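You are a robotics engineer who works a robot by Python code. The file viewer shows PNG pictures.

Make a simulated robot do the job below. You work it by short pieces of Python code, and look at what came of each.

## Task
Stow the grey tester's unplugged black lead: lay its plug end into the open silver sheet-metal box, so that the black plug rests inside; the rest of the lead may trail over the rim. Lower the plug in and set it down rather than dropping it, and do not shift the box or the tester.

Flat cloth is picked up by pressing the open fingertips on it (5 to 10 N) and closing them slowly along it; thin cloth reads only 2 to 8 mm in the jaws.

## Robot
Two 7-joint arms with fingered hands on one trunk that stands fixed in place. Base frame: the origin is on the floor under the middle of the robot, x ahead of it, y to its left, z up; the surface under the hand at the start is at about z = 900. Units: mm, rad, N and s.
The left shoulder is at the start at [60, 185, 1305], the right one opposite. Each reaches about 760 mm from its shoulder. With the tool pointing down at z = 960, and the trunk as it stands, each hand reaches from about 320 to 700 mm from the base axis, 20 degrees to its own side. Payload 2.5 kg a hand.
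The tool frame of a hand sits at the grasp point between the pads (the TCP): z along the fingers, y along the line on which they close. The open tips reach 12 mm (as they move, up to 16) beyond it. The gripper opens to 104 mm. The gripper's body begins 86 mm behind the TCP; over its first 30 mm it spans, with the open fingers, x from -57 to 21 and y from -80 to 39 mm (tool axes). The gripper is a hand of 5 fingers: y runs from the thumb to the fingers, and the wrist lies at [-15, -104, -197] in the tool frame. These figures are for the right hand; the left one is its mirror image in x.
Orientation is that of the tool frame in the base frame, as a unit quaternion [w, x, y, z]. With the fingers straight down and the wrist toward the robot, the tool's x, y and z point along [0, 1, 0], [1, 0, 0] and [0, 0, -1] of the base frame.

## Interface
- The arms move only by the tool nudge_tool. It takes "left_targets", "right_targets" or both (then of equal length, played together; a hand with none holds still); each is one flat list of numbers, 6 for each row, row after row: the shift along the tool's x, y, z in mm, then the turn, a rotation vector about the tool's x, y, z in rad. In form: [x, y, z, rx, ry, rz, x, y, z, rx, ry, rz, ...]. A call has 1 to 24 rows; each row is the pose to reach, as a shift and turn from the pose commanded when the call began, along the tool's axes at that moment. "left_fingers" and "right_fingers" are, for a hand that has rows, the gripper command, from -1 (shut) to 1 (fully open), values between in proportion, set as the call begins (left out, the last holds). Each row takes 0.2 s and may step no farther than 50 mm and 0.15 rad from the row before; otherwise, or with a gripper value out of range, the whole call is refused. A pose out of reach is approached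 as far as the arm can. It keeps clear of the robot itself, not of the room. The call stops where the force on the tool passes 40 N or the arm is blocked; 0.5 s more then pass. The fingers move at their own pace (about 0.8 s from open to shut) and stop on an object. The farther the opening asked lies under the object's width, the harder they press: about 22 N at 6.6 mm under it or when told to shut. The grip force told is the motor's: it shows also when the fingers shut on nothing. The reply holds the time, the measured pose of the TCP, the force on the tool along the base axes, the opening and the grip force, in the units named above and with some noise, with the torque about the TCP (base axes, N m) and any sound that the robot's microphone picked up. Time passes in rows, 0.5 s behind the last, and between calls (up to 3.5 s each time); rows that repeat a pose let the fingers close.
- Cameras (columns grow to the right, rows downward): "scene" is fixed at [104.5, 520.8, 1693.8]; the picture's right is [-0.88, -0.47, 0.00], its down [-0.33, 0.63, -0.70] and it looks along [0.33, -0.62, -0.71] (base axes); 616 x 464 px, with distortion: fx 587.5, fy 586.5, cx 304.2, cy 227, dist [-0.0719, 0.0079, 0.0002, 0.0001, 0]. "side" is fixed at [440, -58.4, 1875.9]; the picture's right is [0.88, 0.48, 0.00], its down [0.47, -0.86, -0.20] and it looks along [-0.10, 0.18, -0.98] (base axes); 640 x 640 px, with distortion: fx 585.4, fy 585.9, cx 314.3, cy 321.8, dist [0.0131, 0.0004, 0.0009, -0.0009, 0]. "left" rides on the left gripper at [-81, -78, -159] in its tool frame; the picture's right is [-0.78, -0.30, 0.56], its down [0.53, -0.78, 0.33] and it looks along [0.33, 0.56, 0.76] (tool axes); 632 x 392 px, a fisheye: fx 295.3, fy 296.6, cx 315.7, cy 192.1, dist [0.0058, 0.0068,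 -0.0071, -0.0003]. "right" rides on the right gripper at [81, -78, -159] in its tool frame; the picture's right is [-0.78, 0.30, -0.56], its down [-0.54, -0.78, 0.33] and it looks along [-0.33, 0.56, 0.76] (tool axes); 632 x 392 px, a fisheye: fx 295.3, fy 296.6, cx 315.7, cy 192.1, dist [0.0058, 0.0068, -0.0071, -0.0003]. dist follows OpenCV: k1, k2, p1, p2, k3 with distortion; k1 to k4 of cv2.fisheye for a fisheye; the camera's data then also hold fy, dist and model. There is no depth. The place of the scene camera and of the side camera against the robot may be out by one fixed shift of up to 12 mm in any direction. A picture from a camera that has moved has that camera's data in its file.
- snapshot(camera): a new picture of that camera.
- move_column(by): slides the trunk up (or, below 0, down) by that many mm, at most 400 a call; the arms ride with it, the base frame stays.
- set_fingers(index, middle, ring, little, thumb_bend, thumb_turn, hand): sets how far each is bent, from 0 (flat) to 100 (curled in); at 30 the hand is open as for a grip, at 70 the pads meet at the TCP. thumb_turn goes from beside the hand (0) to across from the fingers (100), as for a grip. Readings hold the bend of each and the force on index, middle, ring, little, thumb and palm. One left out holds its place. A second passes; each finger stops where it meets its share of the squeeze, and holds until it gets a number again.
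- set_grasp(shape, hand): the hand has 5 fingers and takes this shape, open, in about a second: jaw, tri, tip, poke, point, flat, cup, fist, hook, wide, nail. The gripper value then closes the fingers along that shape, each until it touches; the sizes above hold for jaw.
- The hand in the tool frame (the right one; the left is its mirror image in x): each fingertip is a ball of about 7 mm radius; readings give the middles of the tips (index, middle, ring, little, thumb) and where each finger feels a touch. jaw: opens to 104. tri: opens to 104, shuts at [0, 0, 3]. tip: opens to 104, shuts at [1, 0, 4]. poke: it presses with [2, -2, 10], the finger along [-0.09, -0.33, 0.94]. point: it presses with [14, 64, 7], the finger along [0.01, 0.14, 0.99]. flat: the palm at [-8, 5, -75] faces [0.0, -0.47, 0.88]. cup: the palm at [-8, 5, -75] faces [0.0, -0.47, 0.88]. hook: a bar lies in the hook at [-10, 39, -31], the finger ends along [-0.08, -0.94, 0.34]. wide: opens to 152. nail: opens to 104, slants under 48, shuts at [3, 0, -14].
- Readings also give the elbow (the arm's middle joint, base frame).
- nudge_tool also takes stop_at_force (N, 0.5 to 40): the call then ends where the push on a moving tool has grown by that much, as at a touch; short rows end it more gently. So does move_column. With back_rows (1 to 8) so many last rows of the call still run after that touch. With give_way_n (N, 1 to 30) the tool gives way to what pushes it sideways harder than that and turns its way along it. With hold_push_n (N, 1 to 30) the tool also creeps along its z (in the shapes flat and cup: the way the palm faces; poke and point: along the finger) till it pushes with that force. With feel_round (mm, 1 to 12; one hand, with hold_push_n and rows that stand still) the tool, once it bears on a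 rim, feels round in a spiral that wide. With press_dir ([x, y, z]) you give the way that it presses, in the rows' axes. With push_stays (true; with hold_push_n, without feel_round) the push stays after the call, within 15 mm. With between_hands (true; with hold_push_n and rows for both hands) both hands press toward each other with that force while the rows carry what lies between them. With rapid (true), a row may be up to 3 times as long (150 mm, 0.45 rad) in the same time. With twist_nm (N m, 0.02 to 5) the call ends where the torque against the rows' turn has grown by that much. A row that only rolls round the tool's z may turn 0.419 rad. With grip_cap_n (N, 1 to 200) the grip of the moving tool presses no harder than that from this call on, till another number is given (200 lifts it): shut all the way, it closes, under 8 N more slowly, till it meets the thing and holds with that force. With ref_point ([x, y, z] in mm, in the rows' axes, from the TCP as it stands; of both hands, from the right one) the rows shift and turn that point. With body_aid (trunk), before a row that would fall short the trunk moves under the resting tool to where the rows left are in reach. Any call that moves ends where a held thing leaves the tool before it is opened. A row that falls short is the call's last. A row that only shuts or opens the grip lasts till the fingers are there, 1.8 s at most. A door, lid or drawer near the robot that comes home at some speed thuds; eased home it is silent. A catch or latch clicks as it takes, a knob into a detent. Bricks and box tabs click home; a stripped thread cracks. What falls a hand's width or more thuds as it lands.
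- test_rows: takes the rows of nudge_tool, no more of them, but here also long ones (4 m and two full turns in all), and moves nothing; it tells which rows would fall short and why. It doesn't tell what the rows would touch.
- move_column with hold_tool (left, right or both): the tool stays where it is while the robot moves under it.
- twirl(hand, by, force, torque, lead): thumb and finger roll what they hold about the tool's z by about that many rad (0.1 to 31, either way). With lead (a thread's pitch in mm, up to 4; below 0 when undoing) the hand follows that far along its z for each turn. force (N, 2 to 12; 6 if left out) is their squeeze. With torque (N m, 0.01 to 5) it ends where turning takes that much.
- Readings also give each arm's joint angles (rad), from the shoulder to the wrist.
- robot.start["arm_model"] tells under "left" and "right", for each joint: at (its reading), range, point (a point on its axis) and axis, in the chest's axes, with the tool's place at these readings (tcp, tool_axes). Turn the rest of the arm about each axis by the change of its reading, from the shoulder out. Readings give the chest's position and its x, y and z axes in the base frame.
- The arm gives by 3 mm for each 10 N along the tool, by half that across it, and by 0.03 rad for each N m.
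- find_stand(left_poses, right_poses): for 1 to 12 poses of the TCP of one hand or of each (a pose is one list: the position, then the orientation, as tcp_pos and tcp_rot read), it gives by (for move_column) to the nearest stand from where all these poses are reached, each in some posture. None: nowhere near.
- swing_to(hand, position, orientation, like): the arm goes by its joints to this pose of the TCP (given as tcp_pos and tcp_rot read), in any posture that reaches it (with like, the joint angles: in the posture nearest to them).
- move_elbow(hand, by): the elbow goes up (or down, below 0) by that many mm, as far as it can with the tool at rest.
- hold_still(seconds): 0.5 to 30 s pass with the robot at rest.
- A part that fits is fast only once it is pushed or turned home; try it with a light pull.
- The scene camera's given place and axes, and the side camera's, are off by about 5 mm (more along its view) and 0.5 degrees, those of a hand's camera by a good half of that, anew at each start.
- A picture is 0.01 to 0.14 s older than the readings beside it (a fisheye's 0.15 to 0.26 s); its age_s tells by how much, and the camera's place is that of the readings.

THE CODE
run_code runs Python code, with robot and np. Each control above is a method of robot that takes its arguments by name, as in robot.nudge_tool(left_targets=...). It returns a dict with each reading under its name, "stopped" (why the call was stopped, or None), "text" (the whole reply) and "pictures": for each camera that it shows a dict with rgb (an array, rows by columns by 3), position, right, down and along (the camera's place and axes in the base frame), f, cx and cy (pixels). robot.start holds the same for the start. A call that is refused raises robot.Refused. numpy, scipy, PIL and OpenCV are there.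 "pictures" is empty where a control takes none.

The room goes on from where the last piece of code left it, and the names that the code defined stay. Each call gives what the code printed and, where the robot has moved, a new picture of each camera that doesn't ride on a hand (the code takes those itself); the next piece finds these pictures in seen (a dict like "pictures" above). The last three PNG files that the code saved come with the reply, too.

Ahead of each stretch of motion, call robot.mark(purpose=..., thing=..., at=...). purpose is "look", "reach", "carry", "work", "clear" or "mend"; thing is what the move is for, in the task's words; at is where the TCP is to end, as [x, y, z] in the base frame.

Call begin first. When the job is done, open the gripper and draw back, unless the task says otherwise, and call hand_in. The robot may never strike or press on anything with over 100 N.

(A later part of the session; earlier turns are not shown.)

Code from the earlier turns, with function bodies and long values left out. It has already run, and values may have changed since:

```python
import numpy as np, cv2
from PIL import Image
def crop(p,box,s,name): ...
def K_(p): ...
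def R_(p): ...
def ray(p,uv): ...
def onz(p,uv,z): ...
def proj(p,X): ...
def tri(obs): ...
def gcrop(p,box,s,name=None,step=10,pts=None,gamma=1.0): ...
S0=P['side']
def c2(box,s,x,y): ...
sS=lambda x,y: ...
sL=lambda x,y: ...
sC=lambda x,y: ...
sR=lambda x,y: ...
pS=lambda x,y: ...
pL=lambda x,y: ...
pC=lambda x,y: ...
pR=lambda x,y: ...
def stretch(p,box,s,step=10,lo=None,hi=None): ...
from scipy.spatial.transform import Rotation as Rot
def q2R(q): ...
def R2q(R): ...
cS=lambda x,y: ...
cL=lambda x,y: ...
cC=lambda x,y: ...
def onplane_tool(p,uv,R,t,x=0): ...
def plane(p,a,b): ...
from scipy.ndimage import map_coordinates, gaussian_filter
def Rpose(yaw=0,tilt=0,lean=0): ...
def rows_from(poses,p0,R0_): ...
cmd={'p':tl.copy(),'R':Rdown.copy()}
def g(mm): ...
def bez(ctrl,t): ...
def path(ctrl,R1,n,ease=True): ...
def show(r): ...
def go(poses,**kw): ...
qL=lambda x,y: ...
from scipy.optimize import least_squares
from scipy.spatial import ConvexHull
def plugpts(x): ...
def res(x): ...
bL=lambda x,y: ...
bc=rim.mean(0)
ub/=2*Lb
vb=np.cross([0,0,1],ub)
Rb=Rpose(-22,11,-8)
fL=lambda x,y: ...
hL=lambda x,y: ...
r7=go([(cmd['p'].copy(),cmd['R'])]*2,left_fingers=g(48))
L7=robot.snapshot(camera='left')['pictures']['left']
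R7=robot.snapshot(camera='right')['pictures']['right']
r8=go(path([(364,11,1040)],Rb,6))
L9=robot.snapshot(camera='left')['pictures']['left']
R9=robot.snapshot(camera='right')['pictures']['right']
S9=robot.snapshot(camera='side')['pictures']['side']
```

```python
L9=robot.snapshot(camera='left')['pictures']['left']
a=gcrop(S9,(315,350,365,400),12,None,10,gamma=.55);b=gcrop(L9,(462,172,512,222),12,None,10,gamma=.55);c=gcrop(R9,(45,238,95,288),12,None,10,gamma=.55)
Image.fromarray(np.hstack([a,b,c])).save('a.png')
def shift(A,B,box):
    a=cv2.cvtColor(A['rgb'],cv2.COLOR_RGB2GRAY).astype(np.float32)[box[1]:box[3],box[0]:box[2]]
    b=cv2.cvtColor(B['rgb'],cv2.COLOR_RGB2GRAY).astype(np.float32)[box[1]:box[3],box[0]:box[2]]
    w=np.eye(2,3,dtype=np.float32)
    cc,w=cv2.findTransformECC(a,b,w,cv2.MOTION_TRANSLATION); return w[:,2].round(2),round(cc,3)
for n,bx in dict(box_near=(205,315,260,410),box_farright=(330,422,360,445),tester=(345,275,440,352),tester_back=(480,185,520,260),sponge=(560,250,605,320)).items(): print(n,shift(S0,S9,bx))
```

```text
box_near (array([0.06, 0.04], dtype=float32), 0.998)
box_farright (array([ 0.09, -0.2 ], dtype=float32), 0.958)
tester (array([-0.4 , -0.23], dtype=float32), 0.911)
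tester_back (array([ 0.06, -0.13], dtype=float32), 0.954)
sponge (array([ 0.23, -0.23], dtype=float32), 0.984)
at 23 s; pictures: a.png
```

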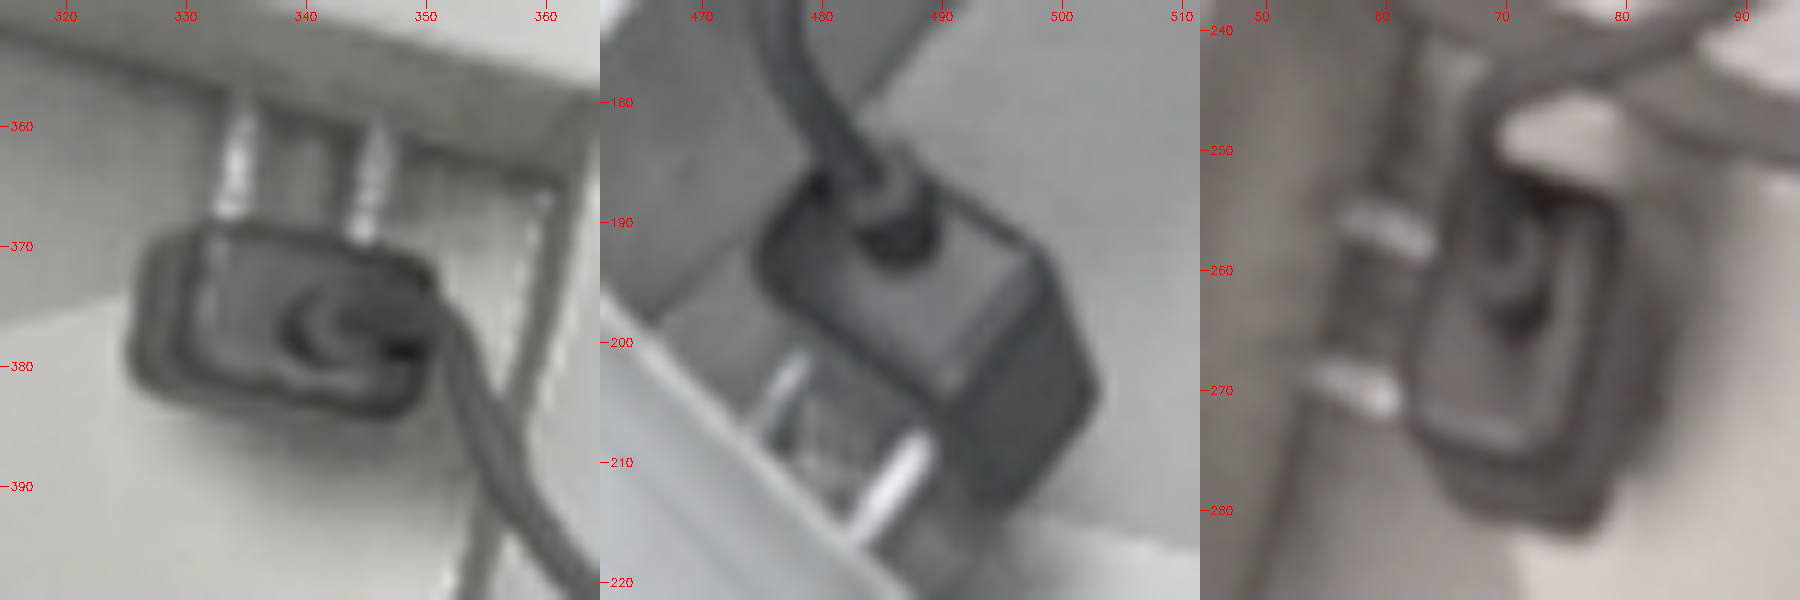

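```python
sil={'L':(L9,(462,172),12,[(152,258),(175,212),(210,178),(350,185),(445,248),(475,320),(502,388),(470,455),(412,512),(385,505),(250,350-8),(170,300)][:10]),
     'S':(S9,(315,350),12,[(127,365),(133,300),(145,250),(190,226),(260,222),(340,235),(415,255),(438,295),(425,395),(385,420),(280,416),(160,398)]),
     'R':(R9,(45,238),12,[(208,420),(222,300),(245,200),(410,195),(425,250),(420,400),(410,510),(385,543),(270,520),(235,470)])}
def res2(x):
    X=plugpts(np.r_[x[:6],33.2,38.3,20.2]);o=[]
    for i,(k,(p,b,s,q)) in enumerate(sil.items()):
        H_=ConvexHull(proj(p,X)).equations
        w=np.array([c2(b,s,*a) for a in q])
        o+=list((w@H_[:,:2].T+H_[:,2]).max(1))
    return np.array(o)
f2=least_squares(res2,np.r_[428,52,932,1.57,0.05,0.2],diff_step=1e-4,x_scale=[1,1,1,.05,.05,.05],loss='soft_l1')
X=plugpts(np.r_[f2.x[:6],33.2,38.3,20.2]); print(f2.x.round(2),np.abs(f2.fun).mean(),X[:,2].min(),X[:,2].max()); print(Rot.from_rotvec(f2.x[3:6]).as_matrix().round(2))
print('pin root',tri([(S9,c2((315,350),12,228,220)),(L9,c2((462,172),12,325,432)),(R9,c2((45,238),12,200,405))]))
print('floor corner',tri([(S9,c2((200,270),4,583,660)),(L9,c2((300,40),3,633,331)),(R9,c2((0,100),4,530,665))]))
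print('box uv',(f2.x[:3]-bc)@ub,(f2.x[:3]-bc)@vb)
```

```text
[4.2557e+02 5.1320e+01 9.3250e+02 1.5000e+00 4.6000e-01 5.0000e-02] 0.4266277946905473 910.4434043039637 954.5491159224323
[[ 0.91  0.25  0.33]
 [ 0.32  0.09 -0.94]
 [-0.26  0.96  0.  ]]
pin root (array([412.7,  59.5, 941.3]), array([1.3, 1.2, 0.1]))
floor corner (array([477.4, -23.5, 910.1]), array([1.2, 1.4, 1.6]))
box uv 73.5295360171787 28.390741612904684
at 23 s; pictures: none, as the robot has not moved
```

```python
h=robot.hold_still(seconds=4)
print(h['stopped'],h['left_opening'],h['text'][-200:])
L10=robot.snapshot(camera='left')['pictures']['left'];R10=robot.snapshot(camera='right')['pictures']['right'];S10=robot.snapshot(camera='side')['pictures']['side']
print('plug shift px',shift(S9,S10,(320,355,356,392)),shift(R9,R10,(52,248,88,288)),'lead',shift(S9,S10,(370,390,460,430)))
a=gcrop(S10,(315,350,365,400),12,None,10,gamma=.55);b=gcrop(L10,(462,172,512,222),12,None,10,gamma=.55);c=gcrop(R10,(45,238,95,288),12,None,10,gamma=.55)
Image.fromarray(np.hstack([a,b,c])).save('a.png')
uv=np.array([c2((200,270),4,*q) for q in [(600,425),(615,450),(630,488),(660,527),(710,567),(780,598),(860,610),(920,608)]])
G={id(p):gaussian_filter(p['rgb'].astype(float).mean(2),1.0) for p in (L10,R10)}
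for q in uv:
    zs=np.arange(965,1070,1.); X=np.array([onz(S10,q,z) for z in zs]); sc=0
    for p in (L10,R10):
        w=proj(p,X); sc=sc+map_coordinates(G[id(p)],[w[:,1],w[:,0]],order=1)
    print(X[np.argmin(sc)].round())
```

```text
None 101.8 93, 1.641, -2.211]
right_elbow: [278.7, -342.6, 1299.6]
trunk travel left (down, up): [-700.0, 240.0]
chest position: [1.9, 0.1, 1304.2]
chest axes: [[1.0, 0.0, 0.0], [0.0, 1.0, 0.0], [0.0, 0.0, 1.0]]
plug shift px (array([ 0.01, -0.03], dtype=float32), 0.999) (array([-0.29,  0.  ], dtype=float32), 0.996) lead (array([-0.01, -0.  ], dtype=float32), 1.0)
[440.  55. 980.]
[ 449.   44. 1021.]
[461.  37. 993.]
[478.  30. 991.]
[501.  26. 986.]
[531.  30. 975.]
[561.  41. 965.]
[581.  53. 965.]
at 27 s; pictures: scene, side, a.png
```

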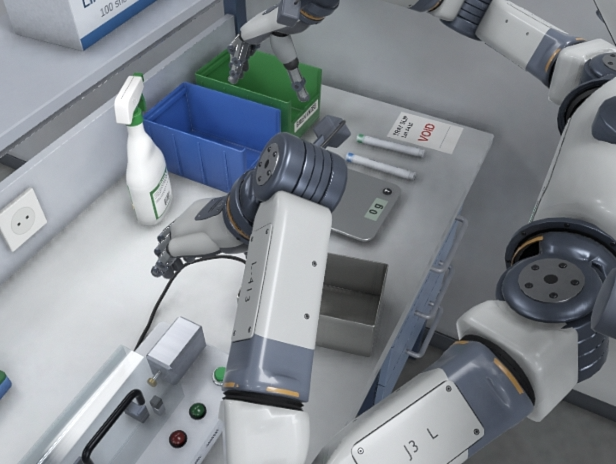

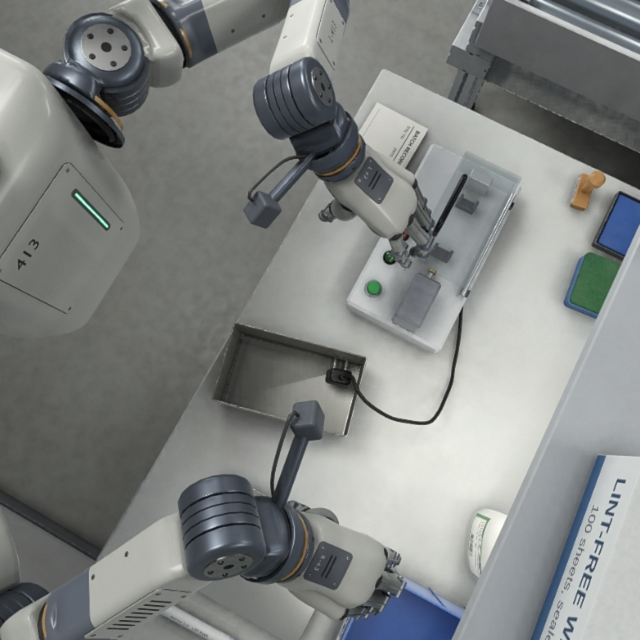

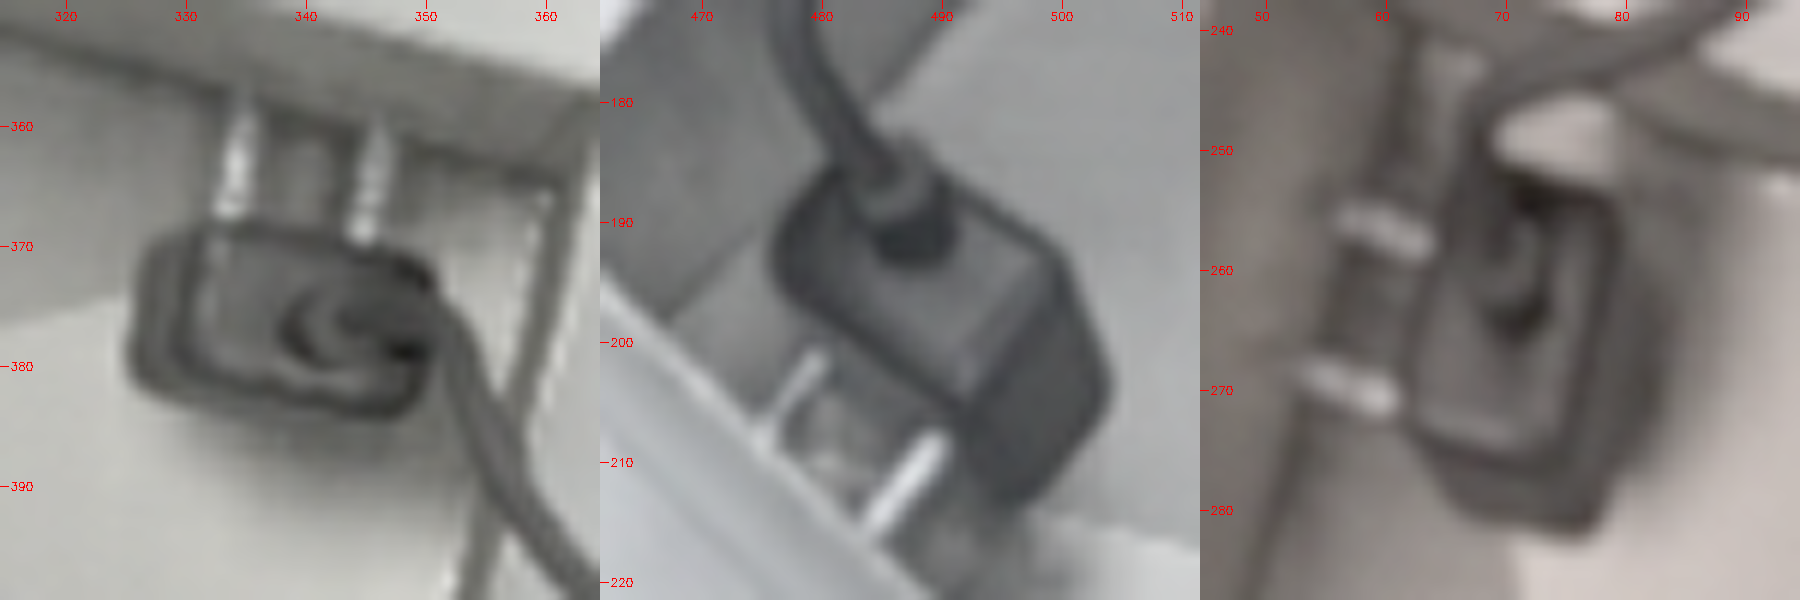

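```python
def avg(cam,n=6):
    ps=[robot.snapshot(camera=cam)['pictures'][cam] for _ in range(n)]
    q=dict(ps[0]); q['rgb']=np.mean([p['rgb'].astype(float) for p in ps],0).round().astype(np.uint8)
    q['position']=np.mean([p['position'] for p in ps],0)
    return q
La,Ra,Sa=avg('left'),avg('right'),avg('side')
gcrop(La,(440,110,632,320),6,'a.png',20,gamma=.7)
gcrop(Ra,(10,215,150,392),7,'b.png',20,gamma=.7)
gcrop(Sa,(205,315,375,445),8,'c.png',20,gamma=.7)
```

```text
at 27 s; pictures: a.png, b.png, c.png
```

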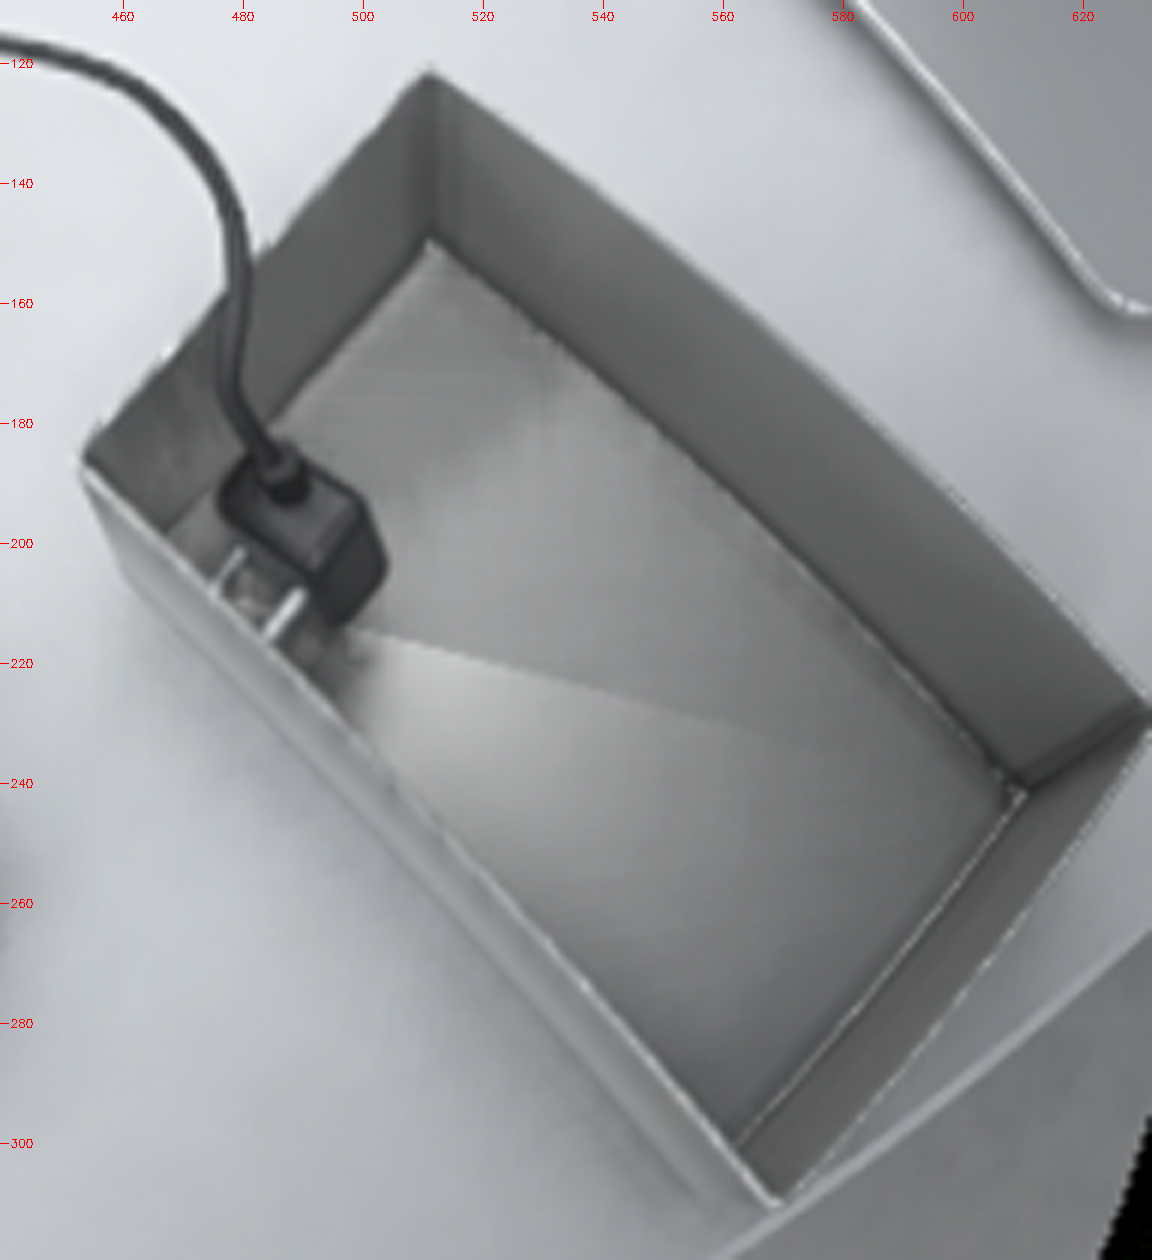

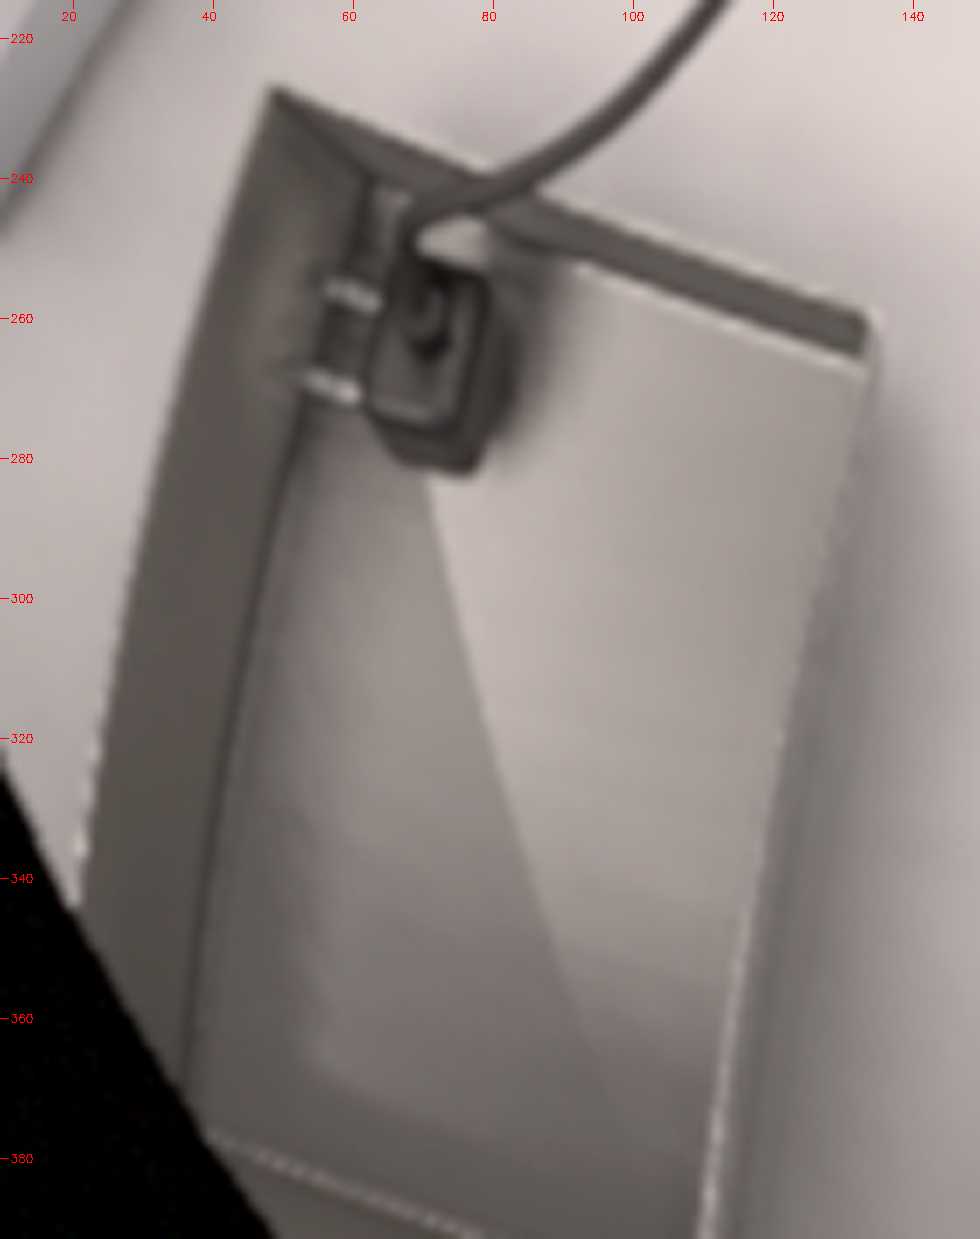

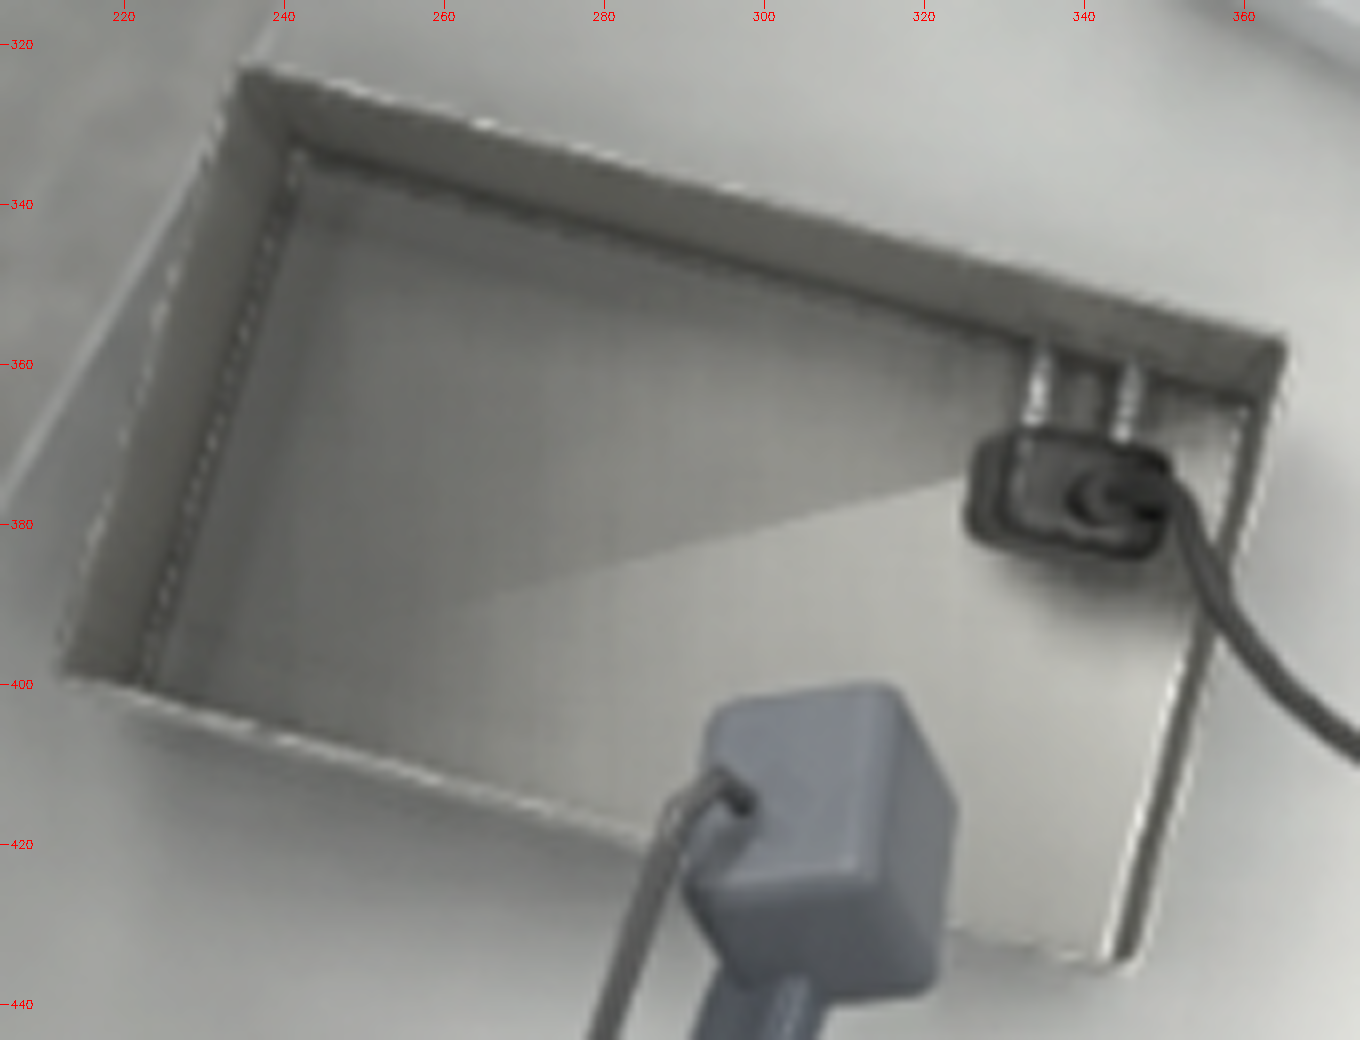

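```python
aL=lambda x,y:(La,c2((440,110),6,x,y)); aR=lambda x,y:(Ra,c2((10,215),7,x,y)); aS=lambda x,y:(Sa,c2((205,315),8,x,y))
print('rim FL',tri([aL(85,462),aR(273,88),aS(1283,340)]))
print('rim FR',tri([aL(430,70),aR(872,315),aS(1135,965)]))
nL,dL=plane(La,aL(165,530)[1],aL(428,238)[1]); nR,dR=plane(Ra,aR(520,243)[1],aR(862,362)[1]); nS,dS=plane(Sa,aS(1243,410)[1],aS(1113,950)[1])
for y in (-20,30,60):
    A=np.array([nL,nR,nS]);b=np.array([dL,dR,dS])-A[:,1]*y
    print('far floor edge',y,np.linalg.lstsq(A[:,[0,2]],b,rcond=None)[0].round(1))
print('floor FL',tri([aR(372,182),aS(1250,400)]),'floor FR',tri([aL(431,238),aR(865,362)]))
sil={'L':(La,(462,172),12,[(168,255),(185,212),(225,175),(365,185),(460,250),(488,320),(513,385),(480,455),(425,510),(395,503),(182,298)]),
     'S':(Sa,(315,350),12,[(127,365),(133,300),(145,250),(190,226),(260,222),(340,235),(415,255),(438,295),(425,395),(385,420),(280,416),(160,398)]),
     'R':(Ra,(45,238),12,[(205,420),(220,300),(408,193),(422,250),(407,510),(383,543),(268,520),(232,470)])}
f3=least_squares(res2,f2.x,diff_step=1e-4,x_scale=[1,1,1,.05,.05,.05],loss='soft_l1')
X=plugpts(np.r_[f3.x[:6],33.2,38.3,20.2]); print(f3.x.round(2),np.abs(f3.fun).mean(),X[np.argmin(X[:,2])].round(1),X[:,2].max()); print(Rot.from_rotvec(f3.x[3:6]).as_matrix().round(2))
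ims=[]
for k,(p,b,s,q) in sil.items():
    im=gcrop(p,(b[0],b[1],b[0]+50,b[1]+50),12,None,10,gamma=.55)
    w=proj(p,X); hh=((w[ConvexHull(w).vertices]-b+.5)*12).astype(np.int32); cv2.polylines(im,[hh],True,(255,0,255),1); ims.append(im)
Image.fromarray(np.hstack(ims)).save('a.png')
```

```text
rim FL (array([448.2,  89.5, 990.6]), array([1. , 1.4, 0.7]))
rim FR (array([477.5, -26.4, 989. ]), array([0.9, 1.4, 0.6]))
far floor edge -20 [475.1 911.7]
far floor edge 30 [462.3 914.5]
far floor edge 60 [454.7 916.2]
floor FL (array([448.7,  88.5, 911.6]), array([0.7, 0.7])) floor FR (array([476.3, -24.7, 912.7]), array([1.3, 1.3]))
[4.2491e+02 5.0500e+01 9.3384e+02 1.5100e+00 4.4000e-01 7.0000e-02] 0.3859026356475792 [431.8  59.8 912. ] 955.6465348452267
[[ 0.92  0.23  0.32]
 [ 0.31  0.08 -0.95]
 [-0.24  0.97  0.  ]]
at 27 s; pictures: a.png
```

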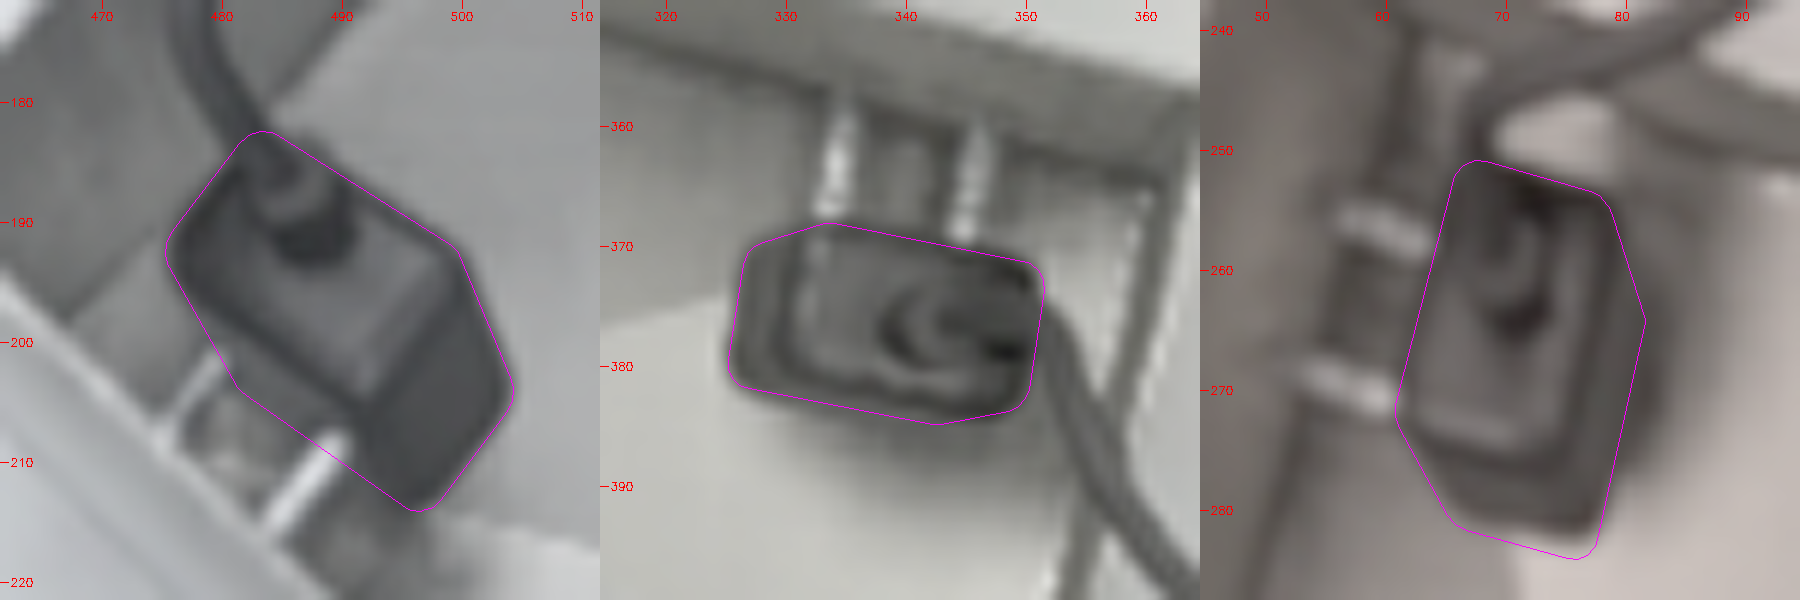

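Request:
hand_in()

```text
Handed in.
```

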